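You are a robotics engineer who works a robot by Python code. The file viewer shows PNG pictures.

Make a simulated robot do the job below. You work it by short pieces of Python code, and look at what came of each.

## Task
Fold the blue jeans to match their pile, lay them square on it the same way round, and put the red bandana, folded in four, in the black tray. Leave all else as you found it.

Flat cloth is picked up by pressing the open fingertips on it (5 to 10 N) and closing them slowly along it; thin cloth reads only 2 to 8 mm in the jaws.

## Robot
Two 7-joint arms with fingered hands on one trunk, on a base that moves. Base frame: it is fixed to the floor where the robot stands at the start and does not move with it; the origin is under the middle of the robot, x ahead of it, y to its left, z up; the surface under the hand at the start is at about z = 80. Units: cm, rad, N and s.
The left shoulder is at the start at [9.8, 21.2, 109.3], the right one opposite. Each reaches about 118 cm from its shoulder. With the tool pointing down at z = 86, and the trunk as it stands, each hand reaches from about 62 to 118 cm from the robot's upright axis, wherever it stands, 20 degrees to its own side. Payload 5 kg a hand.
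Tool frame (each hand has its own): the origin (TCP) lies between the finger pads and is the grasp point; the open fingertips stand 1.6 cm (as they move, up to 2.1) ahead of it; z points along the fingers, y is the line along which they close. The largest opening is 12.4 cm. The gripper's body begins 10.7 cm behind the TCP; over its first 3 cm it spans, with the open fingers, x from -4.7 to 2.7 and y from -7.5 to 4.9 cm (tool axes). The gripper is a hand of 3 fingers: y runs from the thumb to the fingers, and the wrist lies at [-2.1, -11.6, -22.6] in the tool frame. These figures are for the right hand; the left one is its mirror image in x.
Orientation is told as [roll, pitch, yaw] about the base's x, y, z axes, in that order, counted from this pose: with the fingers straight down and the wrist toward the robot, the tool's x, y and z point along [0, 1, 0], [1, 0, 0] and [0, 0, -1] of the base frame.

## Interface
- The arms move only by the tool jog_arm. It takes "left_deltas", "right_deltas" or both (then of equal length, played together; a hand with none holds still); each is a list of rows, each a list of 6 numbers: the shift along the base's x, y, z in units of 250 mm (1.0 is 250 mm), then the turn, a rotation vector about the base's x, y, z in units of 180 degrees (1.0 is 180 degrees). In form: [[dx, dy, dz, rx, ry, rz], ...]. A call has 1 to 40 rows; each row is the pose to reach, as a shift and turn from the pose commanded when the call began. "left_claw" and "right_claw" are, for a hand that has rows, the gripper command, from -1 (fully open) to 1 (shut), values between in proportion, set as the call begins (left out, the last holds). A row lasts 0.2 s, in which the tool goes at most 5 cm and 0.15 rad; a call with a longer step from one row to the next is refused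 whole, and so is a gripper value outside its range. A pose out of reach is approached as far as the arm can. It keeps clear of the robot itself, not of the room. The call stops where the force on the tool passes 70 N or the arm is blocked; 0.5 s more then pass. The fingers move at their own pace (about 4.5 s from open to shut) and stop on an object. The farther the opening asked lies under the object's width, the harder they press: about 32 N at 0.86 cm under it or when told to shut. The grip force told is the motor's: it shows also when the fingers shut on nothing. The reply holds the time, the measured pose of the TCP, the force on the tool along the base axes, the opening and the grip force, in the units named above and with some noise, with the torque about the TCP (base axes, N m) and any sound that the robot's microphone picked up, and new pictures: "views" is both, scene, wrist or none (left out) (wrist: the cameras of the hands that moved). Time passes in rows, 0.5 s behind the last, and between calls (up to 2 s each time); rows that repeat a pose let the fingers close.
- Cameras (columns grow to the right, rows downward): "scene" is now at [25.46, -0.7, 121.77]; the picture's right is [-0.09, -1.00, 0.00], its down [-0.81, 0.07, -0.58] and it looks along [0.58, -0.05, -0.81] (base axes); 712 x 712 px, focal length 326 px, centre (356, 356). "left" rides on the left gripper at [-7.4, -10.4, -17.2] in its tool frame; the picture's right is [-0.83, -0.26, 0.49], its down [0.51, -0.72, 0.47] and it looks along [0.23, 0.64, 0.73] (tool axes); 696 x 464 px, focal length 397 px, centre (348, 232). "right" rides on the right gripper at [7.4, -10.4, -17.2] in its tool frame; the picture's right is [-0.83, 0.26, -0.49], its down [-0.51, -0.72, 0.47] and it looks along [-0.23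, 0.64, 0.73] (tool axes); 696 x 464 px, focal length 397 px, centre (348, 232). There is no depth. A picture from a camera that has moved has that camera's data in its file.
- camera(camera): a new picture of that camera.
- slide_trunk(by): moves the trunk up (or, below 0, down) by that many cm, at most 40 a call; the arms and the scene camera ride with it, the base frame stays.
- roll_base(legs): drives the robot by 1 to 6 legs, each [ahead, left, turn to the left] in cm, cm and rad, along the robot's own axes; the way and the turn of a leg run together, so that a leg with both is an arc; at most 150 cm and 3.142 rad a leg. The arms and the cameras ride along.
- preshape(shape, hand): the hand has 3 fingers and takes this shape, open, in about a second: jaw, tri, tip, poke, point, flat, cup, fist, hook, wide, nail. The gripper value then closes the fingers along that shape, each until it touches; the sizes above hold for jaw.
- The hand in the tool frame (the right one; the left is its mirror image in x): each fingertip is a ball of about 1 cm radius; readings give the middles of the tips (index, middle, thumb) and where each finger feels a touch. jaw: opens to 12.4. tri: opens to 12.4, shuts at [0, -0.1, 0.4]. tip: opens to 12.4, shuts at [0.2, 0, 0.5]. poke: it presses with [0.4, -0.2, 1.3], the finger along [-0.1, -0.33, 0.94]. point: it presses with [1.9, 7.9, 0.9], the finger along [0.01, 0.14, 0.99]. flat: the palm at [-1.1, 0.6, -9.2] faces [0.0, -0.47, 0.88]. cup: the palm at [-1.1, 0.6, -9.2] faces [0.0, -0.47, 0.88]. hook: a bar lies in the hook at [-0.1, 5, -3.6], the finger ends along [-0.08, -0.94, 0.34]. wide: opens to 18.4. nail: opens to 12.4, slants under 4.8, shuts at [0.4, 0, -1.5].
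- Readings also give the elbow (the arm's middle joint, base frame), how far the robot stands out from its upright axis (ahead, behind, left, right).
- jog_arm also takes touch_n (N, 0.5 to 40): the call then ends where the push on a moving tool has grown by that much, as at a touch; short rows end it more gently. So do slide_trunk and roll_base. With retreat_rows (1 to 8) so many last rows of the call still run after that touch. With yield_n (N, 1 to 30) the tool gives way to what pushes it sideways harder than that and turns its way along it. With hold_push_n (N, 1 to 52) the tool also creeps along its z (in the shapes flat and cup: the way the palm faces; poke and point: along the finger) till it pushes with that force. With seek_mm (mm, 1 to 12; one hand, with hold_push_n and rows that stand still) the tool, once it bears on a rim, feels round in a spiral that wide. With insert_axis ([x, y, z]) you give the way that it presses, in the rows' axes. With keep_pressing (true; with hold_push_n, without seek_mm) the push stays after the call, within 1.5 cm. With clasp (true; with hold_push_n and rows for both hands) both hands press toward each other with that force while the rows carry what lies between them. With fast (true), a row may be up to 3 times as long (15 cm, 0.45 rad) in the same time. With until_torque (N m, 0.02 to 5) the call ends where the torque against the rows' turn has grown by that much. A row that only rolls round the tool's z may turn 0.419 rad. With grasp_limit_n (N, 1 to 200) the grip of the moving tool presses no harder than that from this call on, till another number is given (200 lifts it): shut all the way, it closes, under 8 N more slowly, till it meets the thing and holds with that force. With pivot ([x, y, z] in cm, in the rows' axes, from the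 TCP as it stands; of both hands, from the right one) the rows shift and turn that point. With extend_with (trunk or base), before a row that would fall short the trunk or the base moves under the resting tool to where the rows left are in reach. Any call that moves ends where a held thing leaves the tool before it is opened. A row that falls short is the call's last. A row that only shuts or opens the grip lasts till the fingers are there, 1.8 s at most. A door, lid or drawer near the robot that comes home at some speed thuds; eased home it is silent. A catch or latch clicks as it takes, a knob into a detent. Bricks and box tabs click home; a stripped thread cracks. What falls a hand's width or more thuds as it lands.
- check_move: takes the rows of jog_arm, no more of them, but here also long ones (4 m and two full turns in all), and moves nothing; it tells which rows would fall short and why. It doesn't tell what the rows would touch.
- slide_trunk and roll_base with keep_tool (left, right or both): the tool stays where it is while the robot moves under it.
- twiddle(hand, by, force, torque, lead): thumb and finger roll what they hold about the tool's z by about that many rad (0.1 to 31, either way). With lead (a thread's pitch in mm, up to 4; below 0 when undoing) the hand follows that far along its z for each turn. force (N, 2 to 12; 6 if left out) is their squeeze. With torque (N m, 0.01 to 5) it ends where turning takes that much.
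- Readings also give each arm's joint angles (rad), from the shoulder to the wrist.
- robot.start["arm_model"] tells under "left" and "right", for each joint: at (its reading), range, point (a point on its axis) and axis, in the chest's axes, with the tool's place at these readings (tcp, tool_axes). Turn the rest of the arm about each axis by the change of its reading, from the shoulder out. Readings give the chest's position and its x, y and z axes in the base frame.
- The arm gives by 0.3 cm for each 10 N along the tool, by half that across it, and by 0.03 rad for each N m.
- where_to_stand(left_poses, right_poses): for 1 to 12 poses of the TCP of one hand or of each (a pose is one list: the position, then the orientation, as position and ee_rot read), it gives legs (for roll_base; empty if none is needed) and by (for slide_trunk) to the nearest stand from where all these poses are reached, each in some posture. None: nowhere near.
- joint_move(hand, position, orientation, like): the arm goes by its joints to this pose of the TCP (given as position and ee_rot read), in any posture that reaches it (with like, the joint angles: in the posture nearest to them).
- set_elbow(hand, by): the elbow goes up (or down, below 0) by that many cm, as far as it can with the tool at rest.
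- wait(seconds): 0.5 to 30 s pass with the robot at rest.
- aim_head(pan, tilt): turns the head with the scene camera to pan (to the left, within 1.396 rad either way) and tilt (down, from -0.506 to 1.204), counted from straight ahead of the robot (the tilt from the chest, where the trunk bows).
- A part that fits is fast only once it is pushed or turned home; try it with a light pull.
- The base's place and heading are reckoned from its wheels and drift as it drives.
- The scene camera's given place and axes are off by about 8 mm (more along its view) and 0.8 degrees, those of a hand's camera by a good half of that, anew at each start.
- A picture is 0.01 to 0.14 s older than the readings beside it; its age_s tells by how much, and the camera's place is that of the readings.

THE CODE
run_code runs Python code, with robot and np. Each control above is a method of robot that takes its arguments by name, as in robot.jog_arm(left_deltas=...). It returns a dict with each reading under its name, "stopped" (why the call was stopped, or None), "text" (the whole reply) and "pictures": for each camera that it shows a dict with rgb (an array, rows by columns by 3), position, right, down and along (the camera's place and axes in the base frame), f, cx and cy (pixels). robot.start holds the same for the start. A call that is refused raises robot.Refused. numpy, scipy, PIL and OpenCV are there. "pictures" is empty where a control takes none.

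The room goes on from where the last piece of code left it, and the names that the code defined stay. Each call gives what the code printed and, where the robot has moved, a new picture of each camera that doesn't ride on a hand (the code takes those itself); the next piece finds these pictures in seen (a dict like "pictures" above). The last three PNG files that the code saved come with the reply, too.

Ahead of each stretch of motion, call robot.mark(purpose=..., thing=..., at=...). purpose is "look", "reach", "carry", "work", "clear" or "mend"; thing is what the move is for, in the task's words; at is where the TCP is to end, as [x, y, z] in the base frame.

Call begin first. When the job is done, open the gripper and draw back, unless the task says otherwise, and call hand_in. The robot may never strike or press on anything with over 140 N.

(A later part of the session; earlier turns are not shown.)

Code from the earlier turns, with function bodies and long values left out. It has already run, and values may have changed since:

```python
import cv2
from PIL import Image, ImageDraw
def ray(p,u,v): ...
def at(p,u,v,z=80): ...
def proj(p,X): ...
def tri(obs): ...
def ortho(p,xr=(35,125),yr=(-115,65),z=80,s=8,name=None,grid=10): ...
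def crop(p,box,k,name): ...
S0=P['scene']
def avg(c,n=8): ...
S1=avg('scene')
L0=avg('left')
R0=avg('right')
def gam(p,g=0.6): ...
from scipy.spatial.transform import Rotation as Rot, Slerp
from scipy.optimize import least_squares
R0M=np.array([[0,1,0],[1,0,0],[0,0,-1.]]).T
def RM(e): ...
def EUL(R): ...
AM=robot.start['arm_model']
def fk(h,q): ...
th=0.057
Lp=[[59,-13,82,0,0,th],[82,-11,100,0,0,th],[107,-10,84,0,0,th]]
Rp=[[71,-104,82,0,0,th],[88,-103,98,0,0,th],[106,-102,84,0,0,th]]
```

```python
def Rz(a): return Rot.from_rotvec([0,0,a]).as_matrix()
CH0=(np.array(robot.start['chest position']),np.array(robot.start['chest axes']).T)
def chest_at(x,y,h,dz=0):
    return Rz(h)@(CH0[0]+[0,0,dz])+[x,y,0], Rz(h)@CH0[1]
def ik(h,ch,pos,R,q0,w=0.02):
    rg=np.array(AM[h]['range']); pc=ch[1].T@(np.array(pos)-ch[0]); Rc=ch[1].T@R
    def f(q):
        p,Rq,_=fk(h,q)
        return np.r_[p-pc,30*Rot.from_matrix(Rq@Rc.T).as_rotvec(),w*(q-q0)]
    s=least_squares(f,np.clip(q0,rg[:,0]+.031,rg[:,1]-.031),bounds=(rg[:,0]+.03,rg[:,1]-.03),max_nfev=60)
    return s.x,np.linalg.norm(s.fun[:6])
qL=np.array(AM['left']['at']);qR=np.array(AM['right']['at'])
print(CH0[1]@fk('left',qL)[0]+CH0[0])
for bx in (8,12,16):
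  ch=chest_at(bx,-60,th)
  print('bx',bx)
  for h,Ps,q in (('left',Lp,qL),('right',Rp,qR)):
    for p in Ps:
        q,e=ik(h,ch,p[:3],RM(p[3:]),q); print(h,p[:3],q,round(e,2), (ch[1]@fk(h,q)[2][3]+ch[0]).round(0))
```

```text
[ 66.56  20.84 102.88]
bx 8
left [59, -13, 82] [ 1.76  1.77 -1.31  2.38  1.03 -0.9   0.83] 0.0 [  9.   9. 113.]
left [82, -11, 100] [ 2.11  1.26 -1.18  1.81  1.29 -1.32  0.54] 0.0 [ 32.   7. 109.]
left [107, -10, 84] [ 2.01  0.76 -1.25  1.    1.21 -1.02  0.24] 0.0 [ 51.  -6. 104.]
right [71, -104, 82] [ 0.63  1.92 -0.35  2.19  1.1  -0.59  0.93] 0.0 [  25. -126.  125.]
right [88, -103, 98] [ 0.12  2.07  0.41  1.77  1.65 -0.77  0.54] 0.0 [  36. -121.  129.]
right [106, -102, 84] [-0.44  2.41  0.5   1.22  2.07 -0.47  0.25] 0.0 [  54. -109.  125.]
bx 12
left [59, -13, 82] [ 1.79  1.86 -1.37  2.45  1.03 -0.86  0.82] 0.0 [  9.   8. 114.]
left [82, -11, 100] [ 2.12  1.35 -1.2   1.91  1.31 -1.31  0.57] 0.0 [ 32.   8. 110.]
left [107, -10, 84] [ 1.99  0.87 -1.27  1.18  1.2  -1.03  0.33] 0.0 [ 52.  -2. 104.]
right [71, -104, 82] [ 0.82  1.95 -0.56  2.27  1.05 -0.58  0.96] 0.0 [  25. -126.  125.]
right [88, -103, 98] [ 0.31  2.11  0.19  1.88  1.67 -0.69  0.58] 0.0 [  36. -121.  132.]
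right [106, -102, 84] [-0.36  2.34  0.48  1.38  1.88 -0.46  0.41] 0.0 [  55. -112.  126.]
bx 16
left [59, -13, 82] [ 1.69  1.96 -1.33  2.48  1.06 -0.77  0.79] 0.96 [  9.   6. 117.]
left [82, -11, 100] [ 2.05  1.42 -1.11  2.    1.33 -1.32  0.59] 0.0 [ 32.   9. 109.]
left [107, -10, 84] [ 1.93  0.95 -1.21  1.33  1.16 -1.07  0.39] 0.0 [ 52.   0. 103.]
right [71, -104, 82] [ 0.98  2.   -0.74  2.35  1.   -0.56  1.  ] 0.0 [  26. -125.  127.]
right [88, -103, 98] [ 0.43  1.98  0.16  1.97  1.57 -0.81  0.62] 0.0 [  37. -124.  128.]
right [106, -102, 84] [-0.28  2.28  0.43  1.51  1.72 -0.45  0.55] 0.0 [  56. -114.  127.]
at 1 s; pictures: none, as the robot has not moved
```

```python
robot.mark(purpose='reach',thing='blue jeans',at=[72,-88,95])
r=robot.roll_base(legs=[[8.5,-59,0.061]])
S2=r['pictures']['scene']
r=robot.aim_head(pan=0.0,tilt=0.85)
ST=r
print(r['text'])
S3=avg('scene',4);L3=avg('left',4);R3=avg('right',4)
ortho(S3,name='a.png',yr=(-135,45),z=81)
Image.fromarray(np.vstack([L3['rgb'],R3['rgb']])).save('b.png')
Image.fromarray(S2['rgb']).save('c.png')
```

```text
clock: 8.8
left_position: [75.36, -34.23, 102.89]
left_ee_rot: [-0.003, 0.004, 0.067]
left_wrist_force: [-0.6, 0.2, -0.1]
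left_torque: [-0.03, -0.09, -0.02]
left_opening: 12.38
left_gripper_force: 0.1
left_shape: jaw
left_fingertips: [[-0.92, 7.11, 0.4], [1.59, 7.1, 0.46], [0.04, -7.19, 0.18]]
left_joint angles: [2.049, 0.995, -0.991, 2.203, 1.18, -1.705, 1.059]
left_elbow: [44.62, 2.69, 107.11]
right_position: [72.77, -88.75, 94.87]
right_ee_rot: [-0.005, 0.002, 0.061]
right_wrist_force: [0.3, 0.2, -0.4]
right_torque: [-0.02, 0.01, 0.0]
right_opening: 12.38
right_gripper_force: 0.1
right_shape: jaw
right_fingertips: [[0.92, 7.08, 0.44], [-1.59, 7.21, 0.48], [-0.05, -7.22, 0.2]]
right_joint angles: [0.469, 2.133, 0.115, 2.346, 1.295, -0.773, 1.164]
right_elbow: [31.5, -119.5, 134.31]
trunk travel left (down, up): [-28.2, 28.1]
robot x, y, heading: [10.45, -59.31, 0.064]
stands out: [76.0, 30.0, 69.0, 71.0]
chest position: [18.42, -58.86, 110.51]
chest axes: [[0.8092, 0.053, -0.5852], [-0.0653, 0.9979, 0.0], [0.5839, 0.0382, 0.8109]]
head pan, tilt: [-0.002, 0.848]
at 9 s; pictures: scene, a.png, b.png, c.png
```

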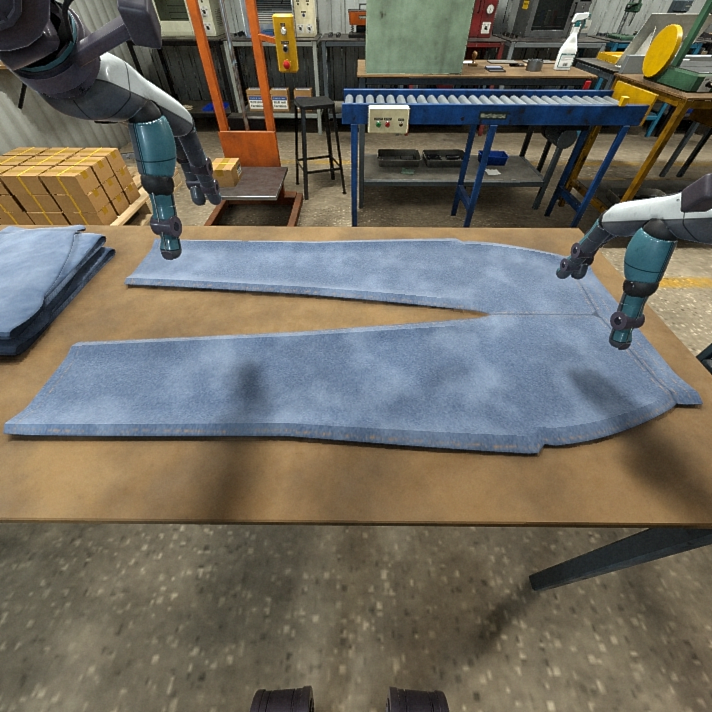

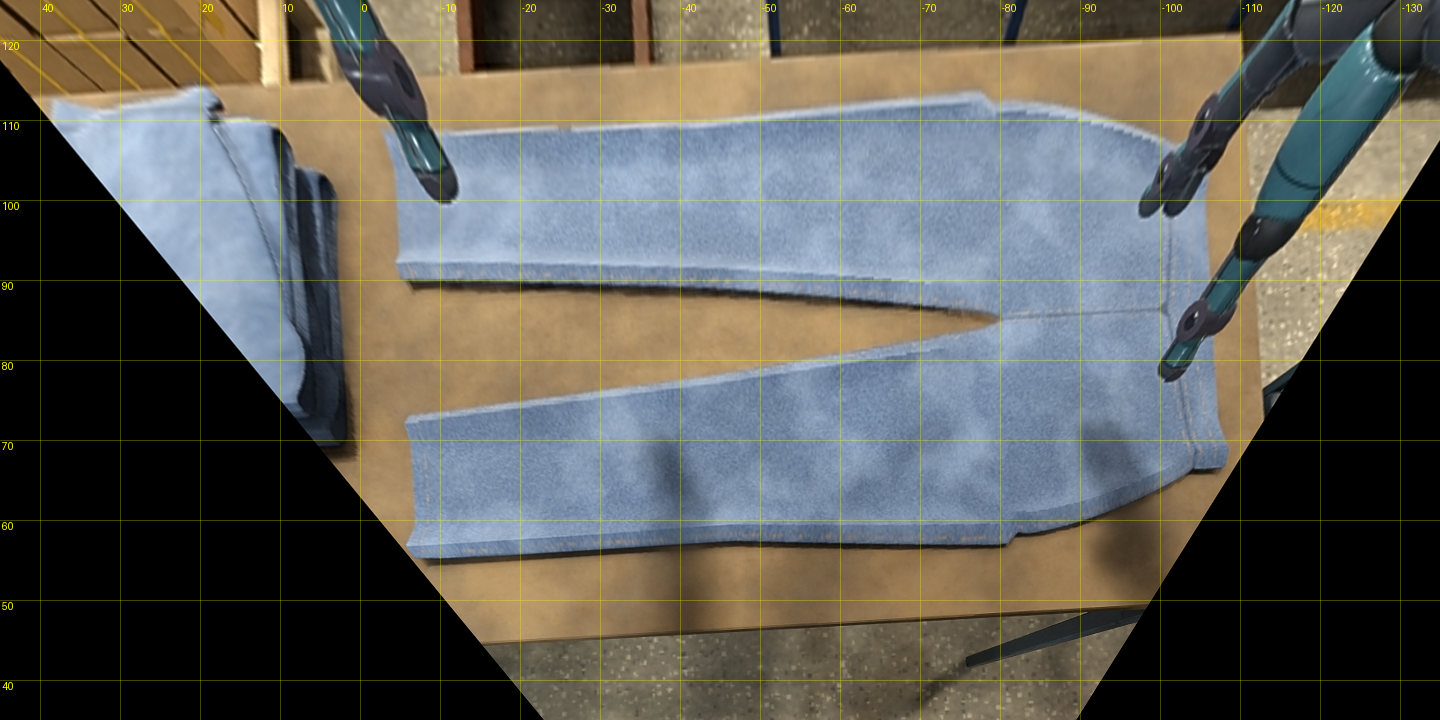

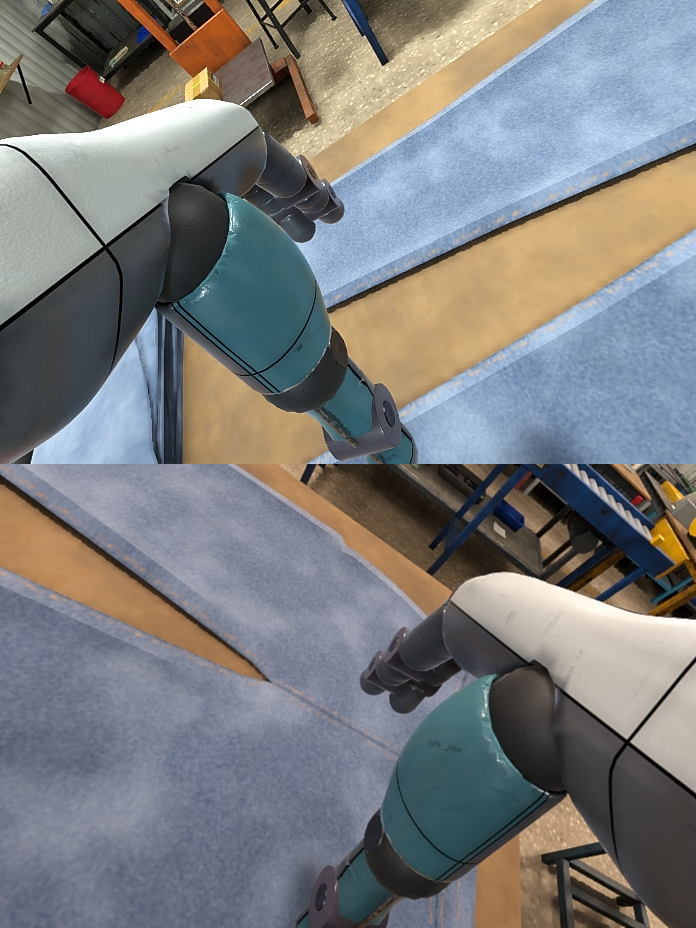

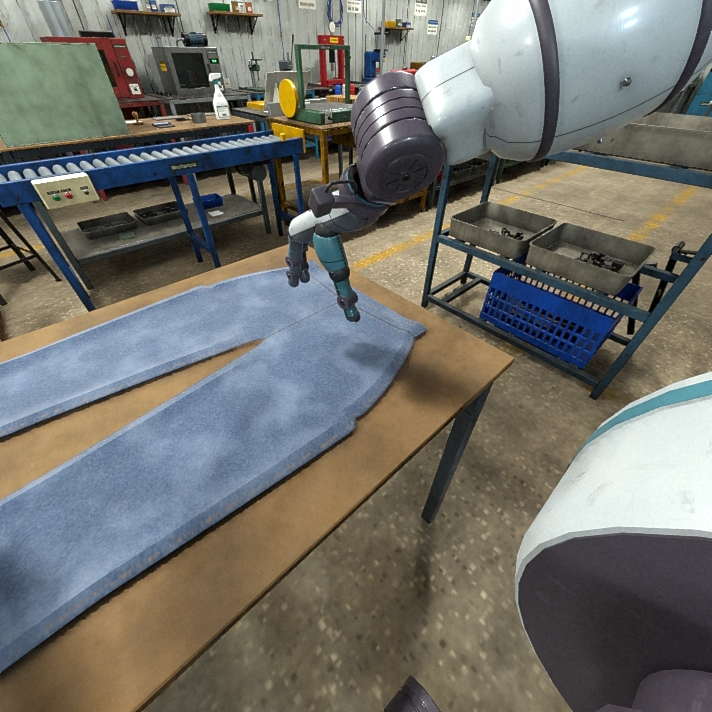

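```python
S3=avg('scene',12);L3=avg('left',8)
crop(gam(S3,0.6),(0,215,135,365),9,'a.png')
crop(gam(L3,0.7),(100,290,220,464),7,'b.png')
crop(S3,(450,220,712,480),5,'c.png')
```

```text
at 9 s; pictures: a.png, b.png, c.png
```

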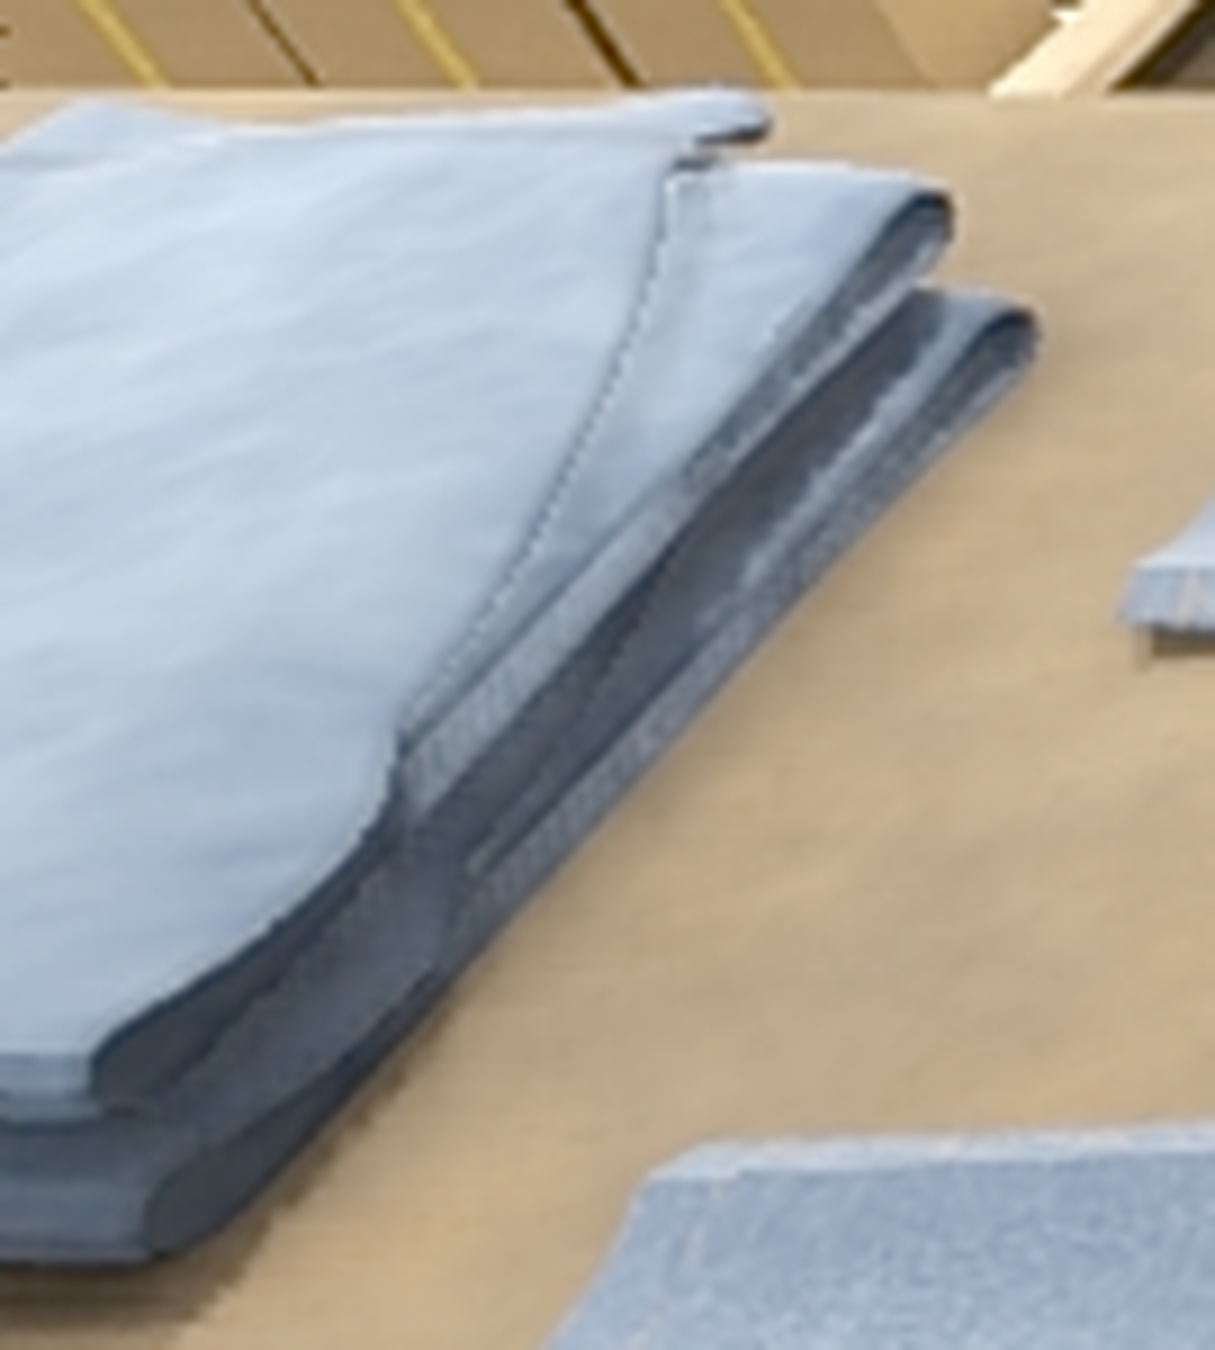

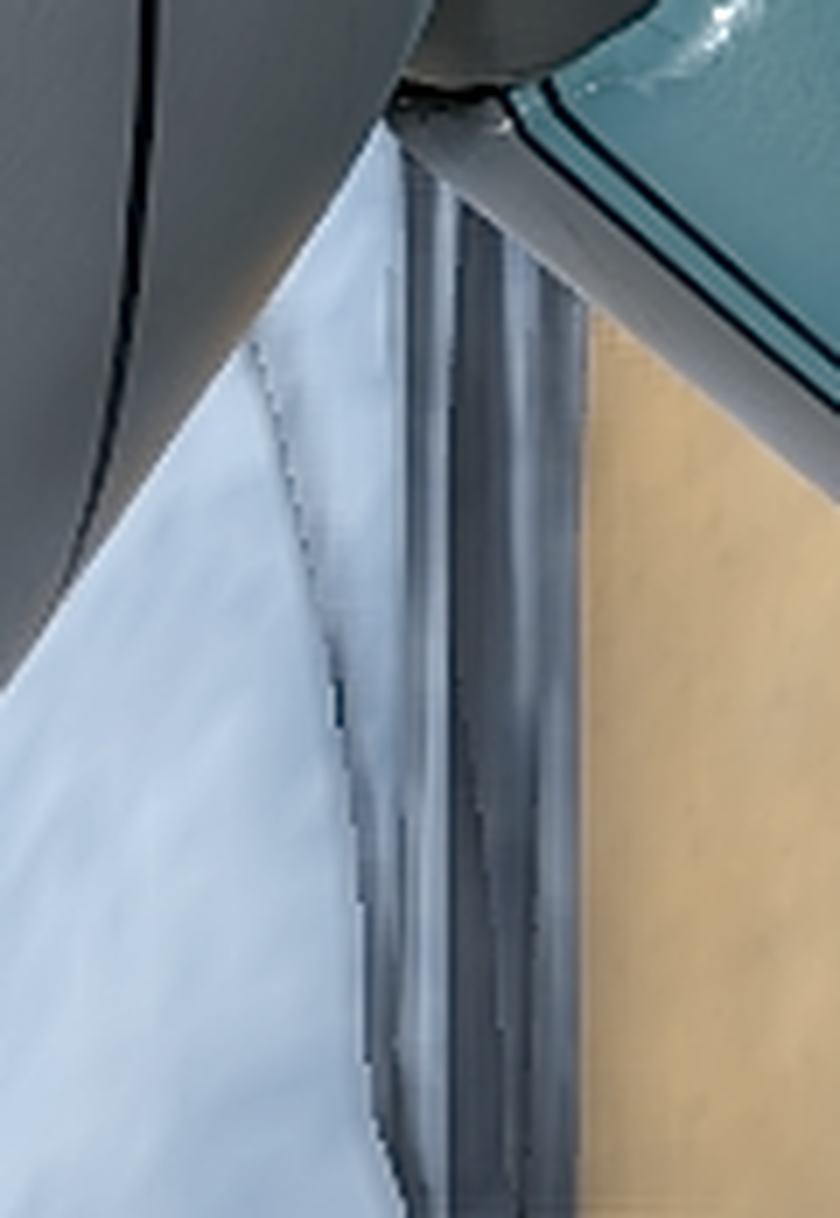

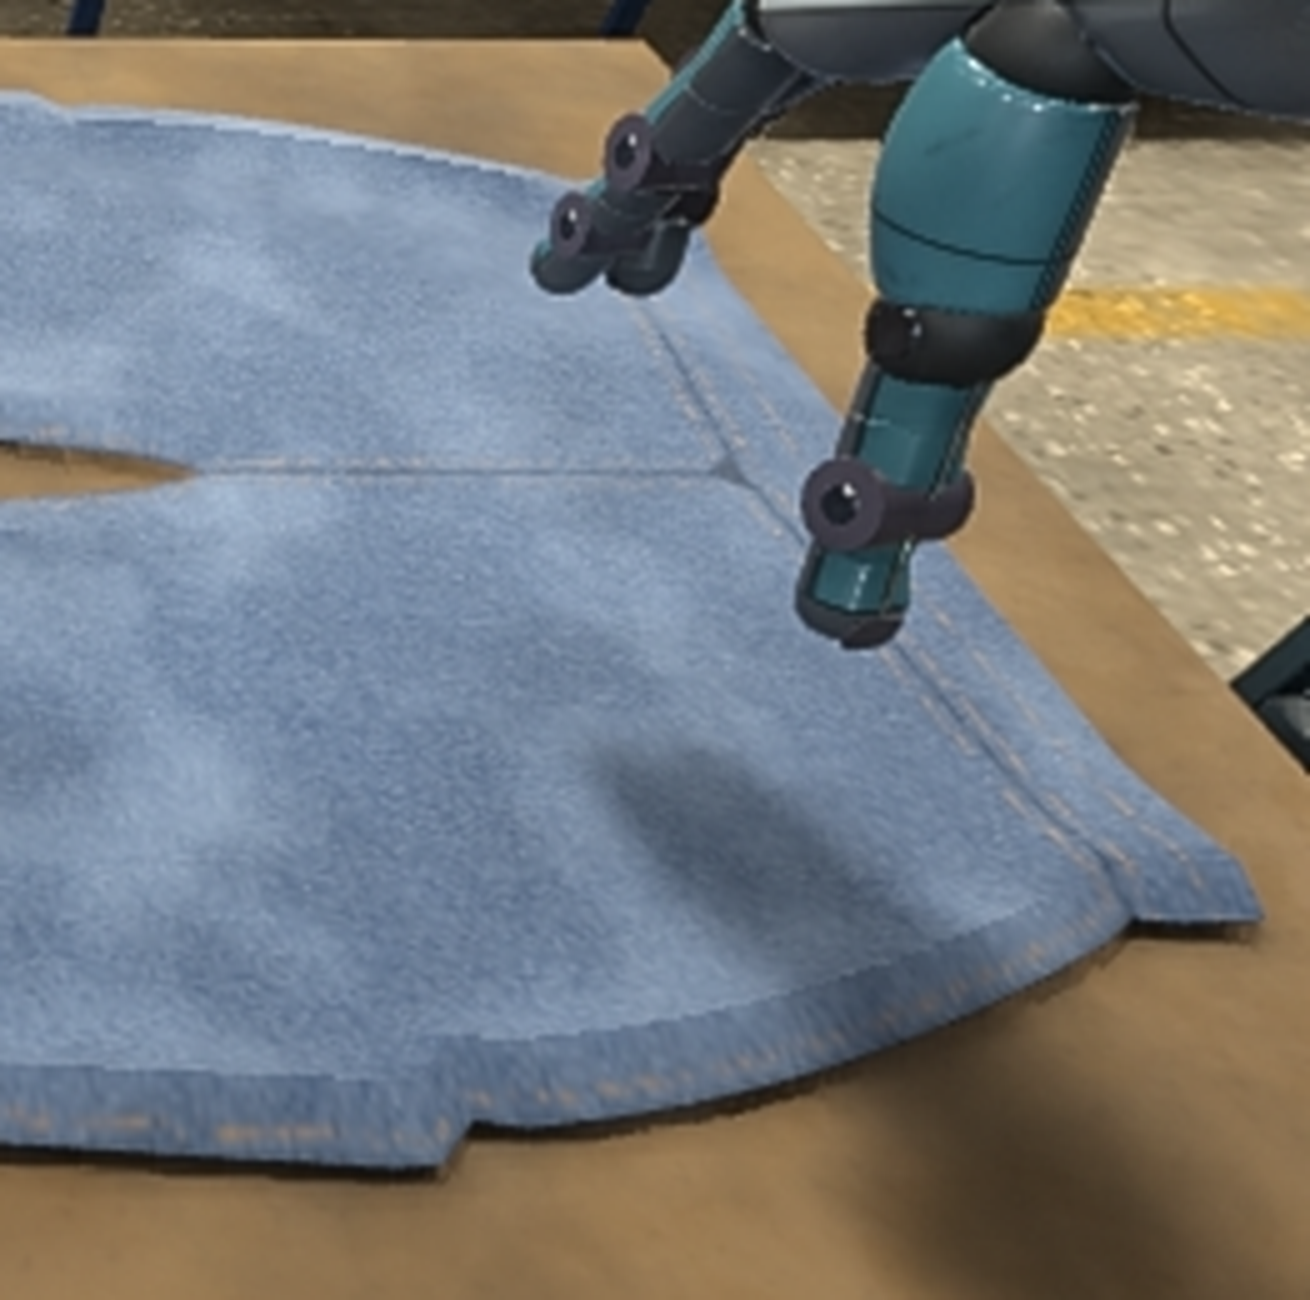

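```python
def tips(st,h):
    R=RM(st[h+'_ee_rot']); return np.array(st[h+'_position'])+np.array(st[h+'_fingertips'])@R.T
def mark_pts(p,pts,box,k):
    I=Image.fromarray(p['rgb']).crop(box).resize((int((box[2]-box[0])*k),int((box[3]-box[1])*k)),Image.LANCZOS); d=ImageDraw.Draw(I)
    for X in pts:
        u,v=proj(p,X); rr=p['f']/np.linalg.norm(X-p['position'])*k
        u=(u+.5-box[0])*k; v=(v+.5-box[1])*k
        d.ellipse([u-rr,v-rr,u+rr,v+rr],outline=(255,255,0))
    return np.array(I)
ims=[mark_pts(S3,tips(ST,'left'),(140,170,240,270),6),mark_pts(S3,tips(ST,'right'),(545,255,645,355),6),
     mark_pts(S0,tips(robot.start,'left'),(90,135,190,235),6),mark_pts(S0,tips(robot.start,'right'),(515,200,615,300),6)]
Image.fromarray(np.vstack([np.hstack(ims[:2]),np.hstack(ims[2:])])).save('a.png')
ims=[mark_pts(S1,tips(robot.start,'right'),(275,240,375,340),6),mark_pts(L3,tips(ST,'left'),(265,165,365,265),6),mark_pts(R3,tips(ST,'right'),(345,170,445,270),6)]
Image.fromarray(np.hstack(ims)).save('b.png')
sift=cv2.SIFT_create(4000)
def match(p,q):
    k1,d1=sift.detectAndCompute(cv2.cvtColor(p['rgb'],cv2.COLOR_RGB2GRAY),None);k2,d2=sift.detectAndCompute(cv2.cvtColor(q['rgb'],cv2.COLOR_RGB2GRAY),None)
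    m=[a for a,b in cv2.BFMatcher().knnMatch(d1,d2,k=2) if a.distance<.7*b.distance]
    return np.array([k1[a.queryIdx].pt for a in m]),np.array([k2[a.trainIdx].pt for a in m])
for a,b in[(S0,S1),(S2,S3),(S0,S3),(S1,S3),(S0,L0),(S0,R0),(S3,L3),(S3,R3)]: print(len(match(a,b)[0]))
```

```text
223
105
126
76
52
39
34
46
at 9 s; pictures: a.png, b.png
```

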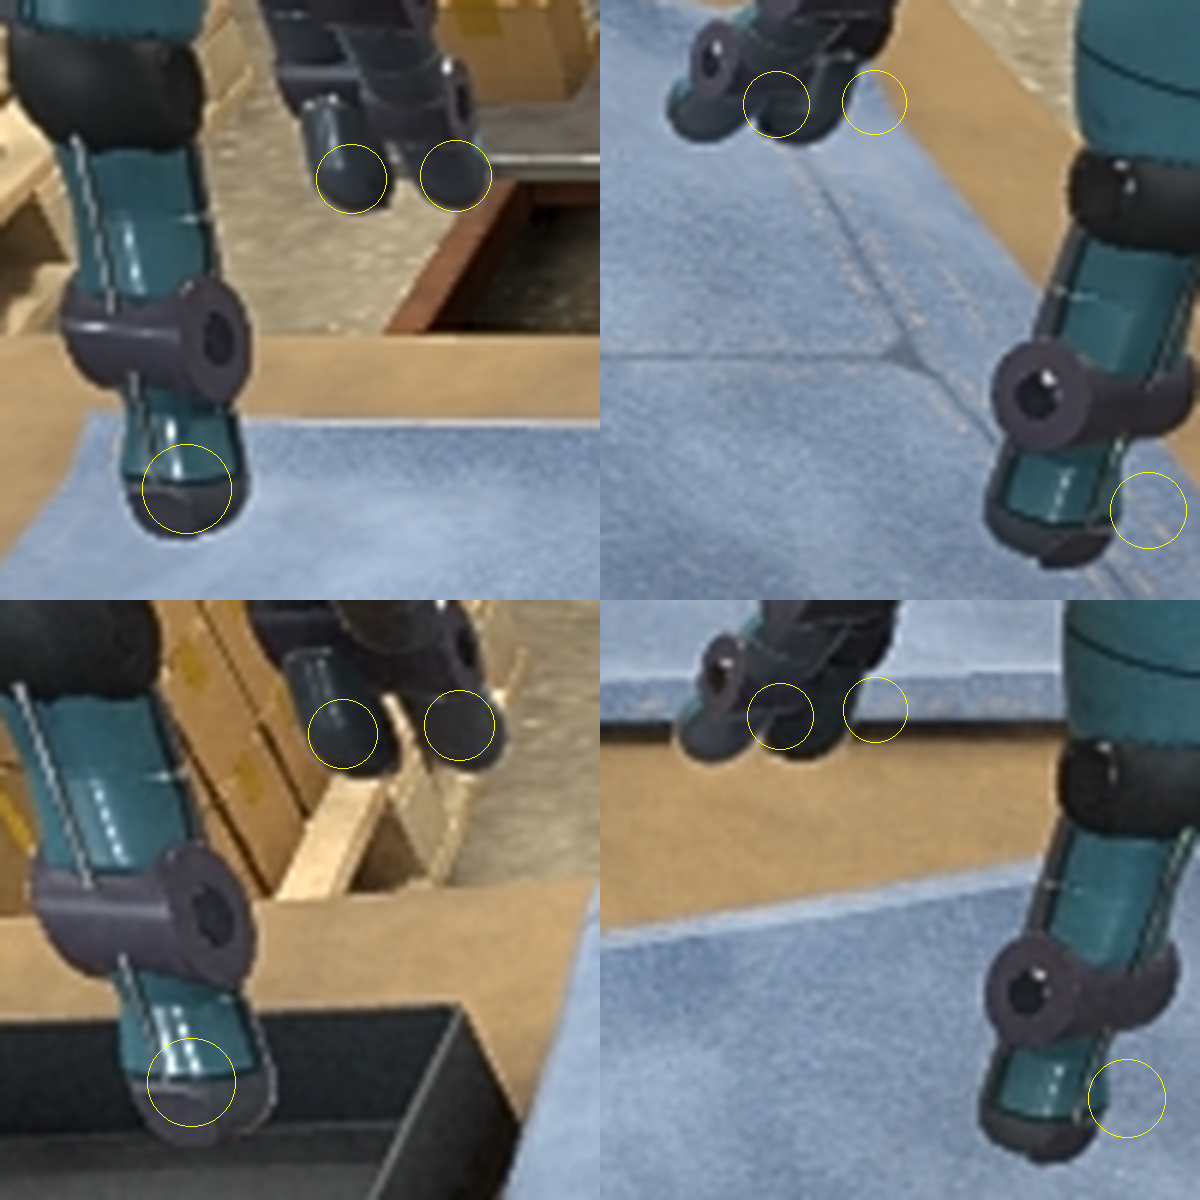

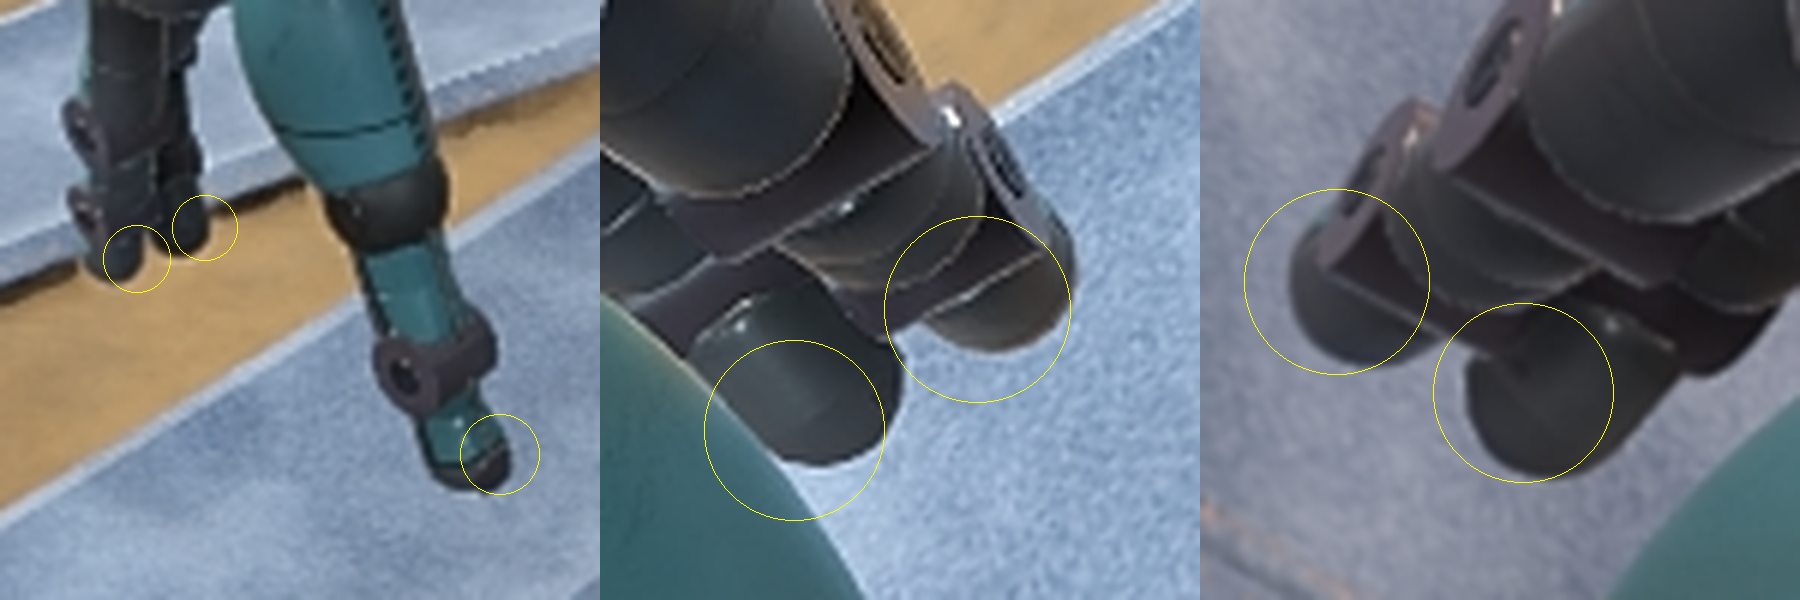

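```python
CAL={c:np.zeros(8) for c in('scene','left','right')}  # t(3), r(3), k1, df
for p in(S0,S1,S2,S3): p['cam']='scene'
for p in(L0,L3): p['cam']='left'
for p in(R0,R3): p['cam']='right'
def camp(p,cal=None,odo=None):
    c=(cal or CAL)[p['cam']]
    M=np.array([p['right'],p['down'],p['along']]).T
    U,_,Vt=np.linalg.svd(M); M=U@Vt
    o=np.array(p['position'])+M@c[:3]; M=M@Rot.from_rotvec(c[3:6]).as_matrix()
    if odo is not None:
        piv=np.array([10.45,-59.3,0]); o=Rz(odo[2])@(o-piv)+piv+[odo[0],odo[1],0]; M=Rz(odo[2])@M
    return o,M,c[6],p['f']*(1+c[7])
def proj(p,X,cal=None,odo=None):
    o,M,k,f=camp(p,cal,odo); Y=(np.asarray(X,float)-o)@M; n=Y[...,:2]/Y[...,2:]
    r2=np.minimum((n**2).sum(-1,keepdims=True),3.)
    return n*(1+k*r2)*f+[p['cx']-.5,p['cy']-.5]
def rays(p,uv,cal=None,odo=None):
    o,M,k,f=camp(p,cal,odo); m=(np.asarray(uv,float)-[p['cx']-.5,p['cy']-.5])/f; n=m.copy()
    for i in range(25): n=m/(1+k*np.minimum((n**2).sum(-1,keepdims=True),3.))
    d=np.concatenate([n,np.ones_like(n[...,:1])],-1)@M.T
    return o,d/np.linalg.norm(d,axis=-1,keepdims=True)
def ray(p,u,v): return rays(p,[u,v])
pairs=[]
for a,b,sa,sb in[(S0,S1,0,0),(S2,S3,1,1),(S0,S3,0,1),(S1,S3,0,1),(S1,S2,0,1),(S0,L0,0,0),(S0,R0,0,0),(S1,R0,0,0),(S3,L3,1,1),(S3,R3,1,1),(S2,R3,1,1),(L0,L3,0,1),(S0,L3,0,1),(S3,L0,1,0),(S3,R0,1,0)]:
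    m1,m2=match(a,b)
    if len(m1)>5: pairs.append([a,b,sa,sb,m1,m2])
FT=[(S3,tips(ST,'left'),[(215.3,198.5),(197.8,199),(170.5,249.5)]),(S3,tips(ST,'right'),[(562.3,272),(578.5,272),(620,340)]),
    (S0,tips(robot.start,'left'),[(167.5,156.5),(149.3,157.5),(123.5,214.5)]),(S0,tips(robot.start,'right'),[(533.8,220.5),(549.3,220),(588,284)]),
    (S1,tips(robot.start,'right'),[(293.3,280.5),(303.8,276.5),(352,314)])]
def epi(pr,cal,odo):
    a,b,sa,sb,m1,m2=pr
    o1,d1=rays(a,m1,cal,None if sa else odo);o2,d2=rays(b,m2,cal,None if sb else odo)
    t=o2-o1; t/=np.linalg.norm(t); n1=np.cross(t,d1);n2=np.cross(t,d2)
    return 350*(n1*d2).sum(1)/np.sqrt((n1**2).sum(1)+(n2**2).sum(1))
def unpack(x): return dict(scene=x[:8],left=x[8:16],right=x[16:24]),x[24:27]
sig=np.r_[.5,.5,.8,.009,.009,.009,.05,.02,np.tile([.4,.4,.5,.007,.007,.007,.05,.02],2),1,1,.01]
def res(x):
    cal,odo=unpack(x); R=[epi(pr,cal,odo)/.7 for pr in pairs]
    for p,X,uv in FT: R.append((proj(p,X,cal)-uv).ravel()/3)
    return np.concatenate(R+[x/sig])
x=np.zeros(27)
for thr in (12,4,2):
    cal,odo=unpack(x)
    for pr in pairs:
        k=abs(epi(pr,cal,odo))<thr; pr[4]=pr[4][k];pr[5]=pr[5][k]
    s=least_squares(res,x,loss='soft_l1',x_scale=sig); x=s.x
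cal,odo=unpack(x)
np.set_printoptions(precision=3); print(cal,odo); print([(len(pr[4]),round(float(np.std(epi(pr,cal,odo))),2)) for pr in pairs if len(pr[4])])
for p,X,uv in FT: print((proj(p,X,cal)-uv).round(1).tolist())
CAL.update(cal); ODO=odo
np.set_printoptions(precision=2)
ortho(S3,name='a.png',yr=(-125,15),xr=(40,125),z=80.8,s=10,grid=5)
```

```text
{'scene': array([ 0.754,  0.501, -1.354,  0.003, -0.   , -0.005,  0.   ,  0.002]), 'left': array([-0.066, -0.093, -0.641,  0.001, -0.011,  0.012,  0.001, -0.004]), 'right': array([-0.247, -0.068,  0.04 ,  0.003, -0.007,  0.009,  0.001,  0.002])} [-0.059  1.189  0.   ]
[(205, 0.33), (84, 0.34), (90, 0.47), (64, 0.32), (132, 0.45), (8, 0.27), (19, 0.64), (19, 0.36), (16, 0.54), (24, 0.31), (24, 0.52), (16, 0.53), (7, 0.84), (12, 0.49)]
[[-0.8, 0.9], [-0.3, 0.8], [0.0, 0.3]]
[[1.1, 0.2], [0.9, 0.0], [0.6, -2.2]]
[[-0.7, 0.7], [-1.5, 0.9], [-0.2, 0.1]]
[[1.1, 0.1], [1.2, -0.4], [0.7, -1.5]]
[[0.9, 0.9], [1.6, 0.0], [0.6, -0.6]]
at 9 s; pictures: a.png
```

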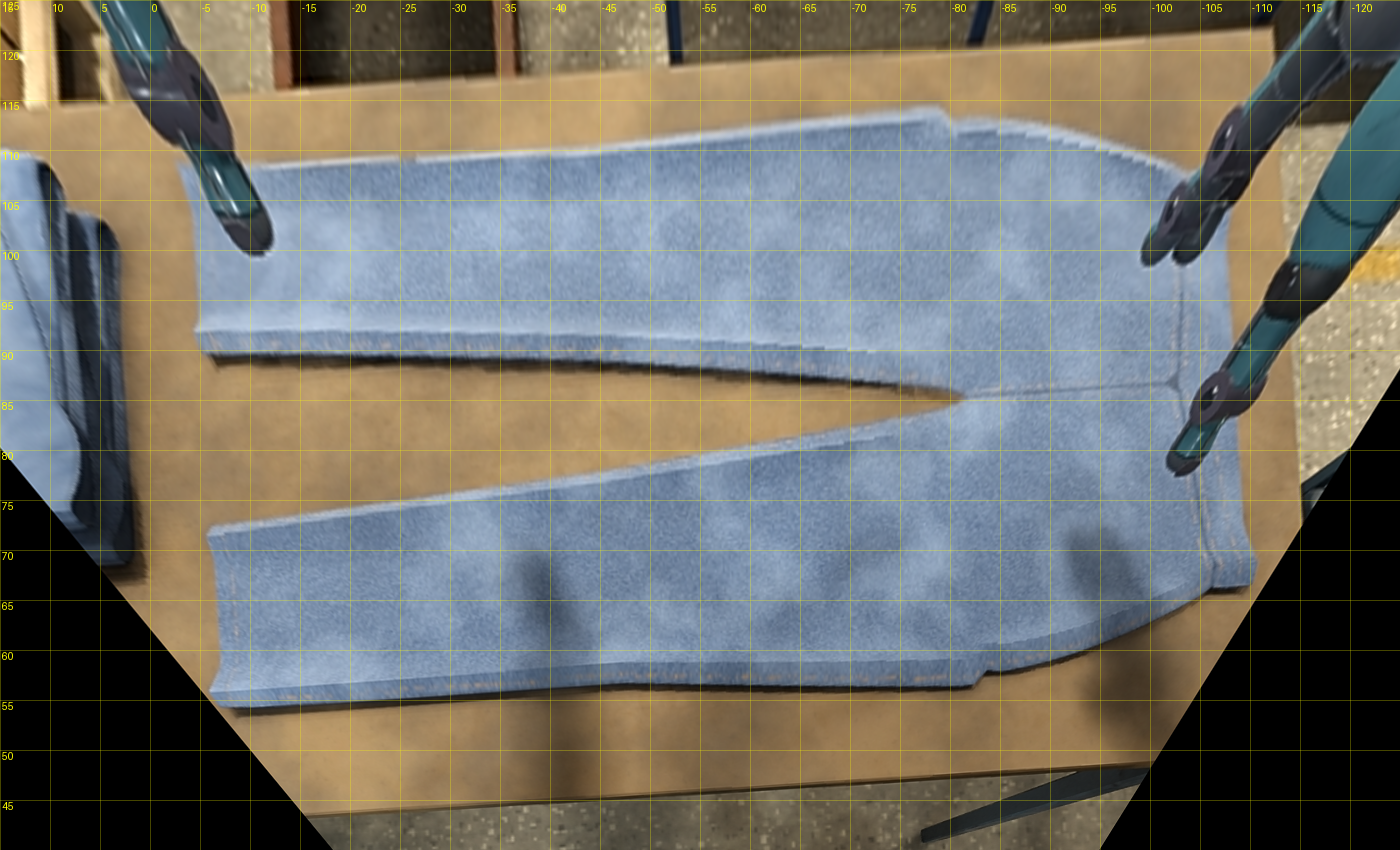

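```python
print('crotch',*tri([(S3,489,314),(R3,268,217),(S2,263,339)]))
print('waist near',*tri([(S3,702,403),(S2,426,333)]))
def claw(w): return float(np.clip(1-2*w/12.4,-1,1))
def pose(h): return np.array(ST[h+'_position'],float),RM(ST[h+'_ee_rot'])
def ori(yaw=0,pitch=0,roll=0):
    # pitch>0: fingertips swing toward the thumb side; then yaw about z
    return Rz(yaw)@Rot.from_rotvec([0,pitch,0]).as_matrix()@Rot.from_rotvec([roll,0,0]).as_matrix()@R0M
from scipy.interpolate import PchipInterpolator
def plan(ways,v=4.0,w=0.12,n=None,ease=True):
    """ways: {hand:[(pos,R),...]} equal lengths; smooth path through them"""
    W={h:[pose(h)]+[(np.array(p,float),R) for p,R in ws] for h,ws in ways.items()}
    m=len(next(iter(W.values())))
    seg=[max(max(np.linalg.norm(W[h][i+1][0]-W[h][i][0])/v,Rot.from_matrix(W[h][i+1][1]@W[h][i][1].T).magnitude()/w,1e-3) for h in W) for i in range(m-1)]
    T=np.r_[0,np.cumsum(seg)]
    N=n or int(np.ceil(T[-1]*(1.2 if ease else 1)))+(1 if ease else 0)
    while True:
        u=np.arange(1,N+1)/N
        if ease:
            vel=np.minimum(1,np.minimum(np.arange(1,N+1),np.arange(N,0,-1))/3.); u=np.cumsum(vel)/vel.sum()
        t=np.clip(u*T[-1],0,T[-1]); out={}; ok=True
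        for h in W:
            Pp=PchipInterpolator(T,np.array([a for a,b in W[h]]))(t); Rr=Slerp(T,Rot.from_matrix([b for a,b in W[h]]))(t)
            p0,Q0=W[h][0]
            if np.linalg.norm(np.diff(np.vstack([p0,Pp]),axis=0),axis=1).max()>4.9: ok=False
            RR=Rot.concatenate([Rot.from_matrix(Q0),Rr])
            if (RR[1:]*RR[:-1].inv()).magnitude().max()>0.147: ok=False
            out[h+'_deltas']=np.hstack([(Pp-p0)/25,(Rr*Rot.from_matrix(Q0).inv()).as_rotvec()/np.pi]).tolist()
        if ok: return out
        N+=1
def show(r):
    print('t',r['clock'],'stopped:',r['stopped'])
    for h in('left','right'):
        print(' ',h,r[h+'_position'],r[h+'_ee_rot'],'F',r[h+'_wrist_force'],'open',r[h+'_opening'],'grip',r[h+'_gripper_force'],'q',r[h+'_joint angles'])
    known=('clock','left_','right_','trunk','robot x','stands','chest','head')
    for l in r['text'].split('\n'):
        if not l.startswith(known) or 'touch' in l or 'feel' in l: print('  >',l)
def jog(**kw):
    global ST
    r=robot.jog_arm(**kw); ST=r; show(r); return r
def go(ways,v=4.0,w=0.12,n=None,ease=True,**kw): return jog(**plan(ways,v,w,n,ease),**kw)
def chk(ways,**k): print(robot.check_move(**plan(ways,**k))['text'])
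def cam(c,n=3):
    p=avg(c,n); p['cam']=c; return p
def save(name,*ps): Image.fromarray(np.hstack([p['rgb'] for p in ps])).save(name)
TH=0.055
W=dict(left=[([57.4,-11.5,86],ori(TH))],right=[([67.6,-104,86],ori(TH))])
chk(dict(left=W['left']+[([57.4,-11.5,81.5],ori(TH))],right=W['right']+[([67.6,-104,81.5],ori(TH))]))
```

```text
crotch [ 86.33 -81.87  79.88] [array([-0.4,  0.2]), array([-0.3, -0.9]), array([ 0.7, -0.2])]
waist near [  63.75 -105.87   84.03] [array([-0.1,  2.8]), array([-1. , -1.8])]
every row is in reach
left fingertips at the last pose, as now bent (base frame): [[64.5, -12.0, 81.1], [64.5, -9.5, 81.0], [50.2, -11.9, 81.3]]
right fingertips at the last pose, as now bent (base frame): [[74.6, -102.7, 81.1], [74.9, -105.2, 81.0], [60.4, -104.4, 81.3]]
at 9 s; pictures: scene
```

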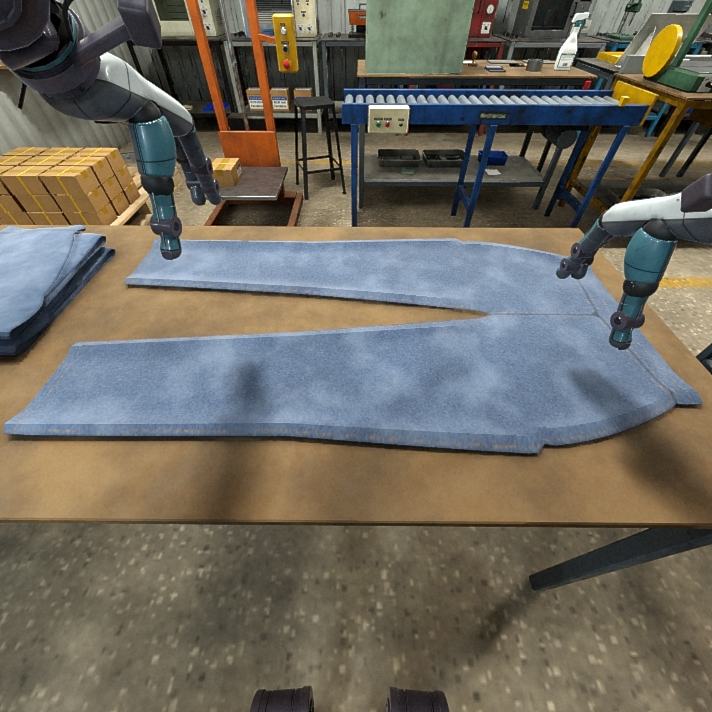

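```python
robot.mark(purpose='reach',thing='blue jeans',at=[57.4,-11.5,82])
go(W,left_claw=claw(6.5),right_claw=claw(6.5))
print(ST['left_fingertips'],ST['right_fingertips'])
L4=cam('left');R4=cam('right');save('a.png',L4,R4)
ortho(L4,xr=(45,80),yr=(-30,5),z=80.5,s=20,name='b.png',grid=5)
ortho(R4,xr=(50,95),yr=(-120,-80),z=80.5,s=20,name='c.png',grid=5)
```

```text
t 11.7 stopped: None
  left [57.32, -11.5, 85.95] [-0.002, 0.0, 0.058] F [-0.4, 0.2, 0.2] open 6.44 grip 0.1 q [1.688, 1.89, -1.182, 2.436, 1.164, -0.873, 0.761]
  right [67.57, -103.98, 86.02] [-0.002, 0.0, 0.054] F [0.1, 0.4, 0.1] open 6.47 grip 0.1 q [0.883, 2.087, -0.613, 2.311, 1.166, -0.503, 0.927]
  > left joints allow a turn about the tool's z of: [3.84, -0.349]
  > right joints allow a turn about the tool's z of: [1.222, -0.175]
[[-0.84, 4.17, 0.47], [1.68, 4.1, 0.43], [-0.04, -4.41, 0.38]] [[0.82, 4.2, 0.56], [-1.57, 4.18, 0.52], [0.02, -4.21, 0.34]]
at 12 s; pictures: scene, a.png, b.png, c.png
```

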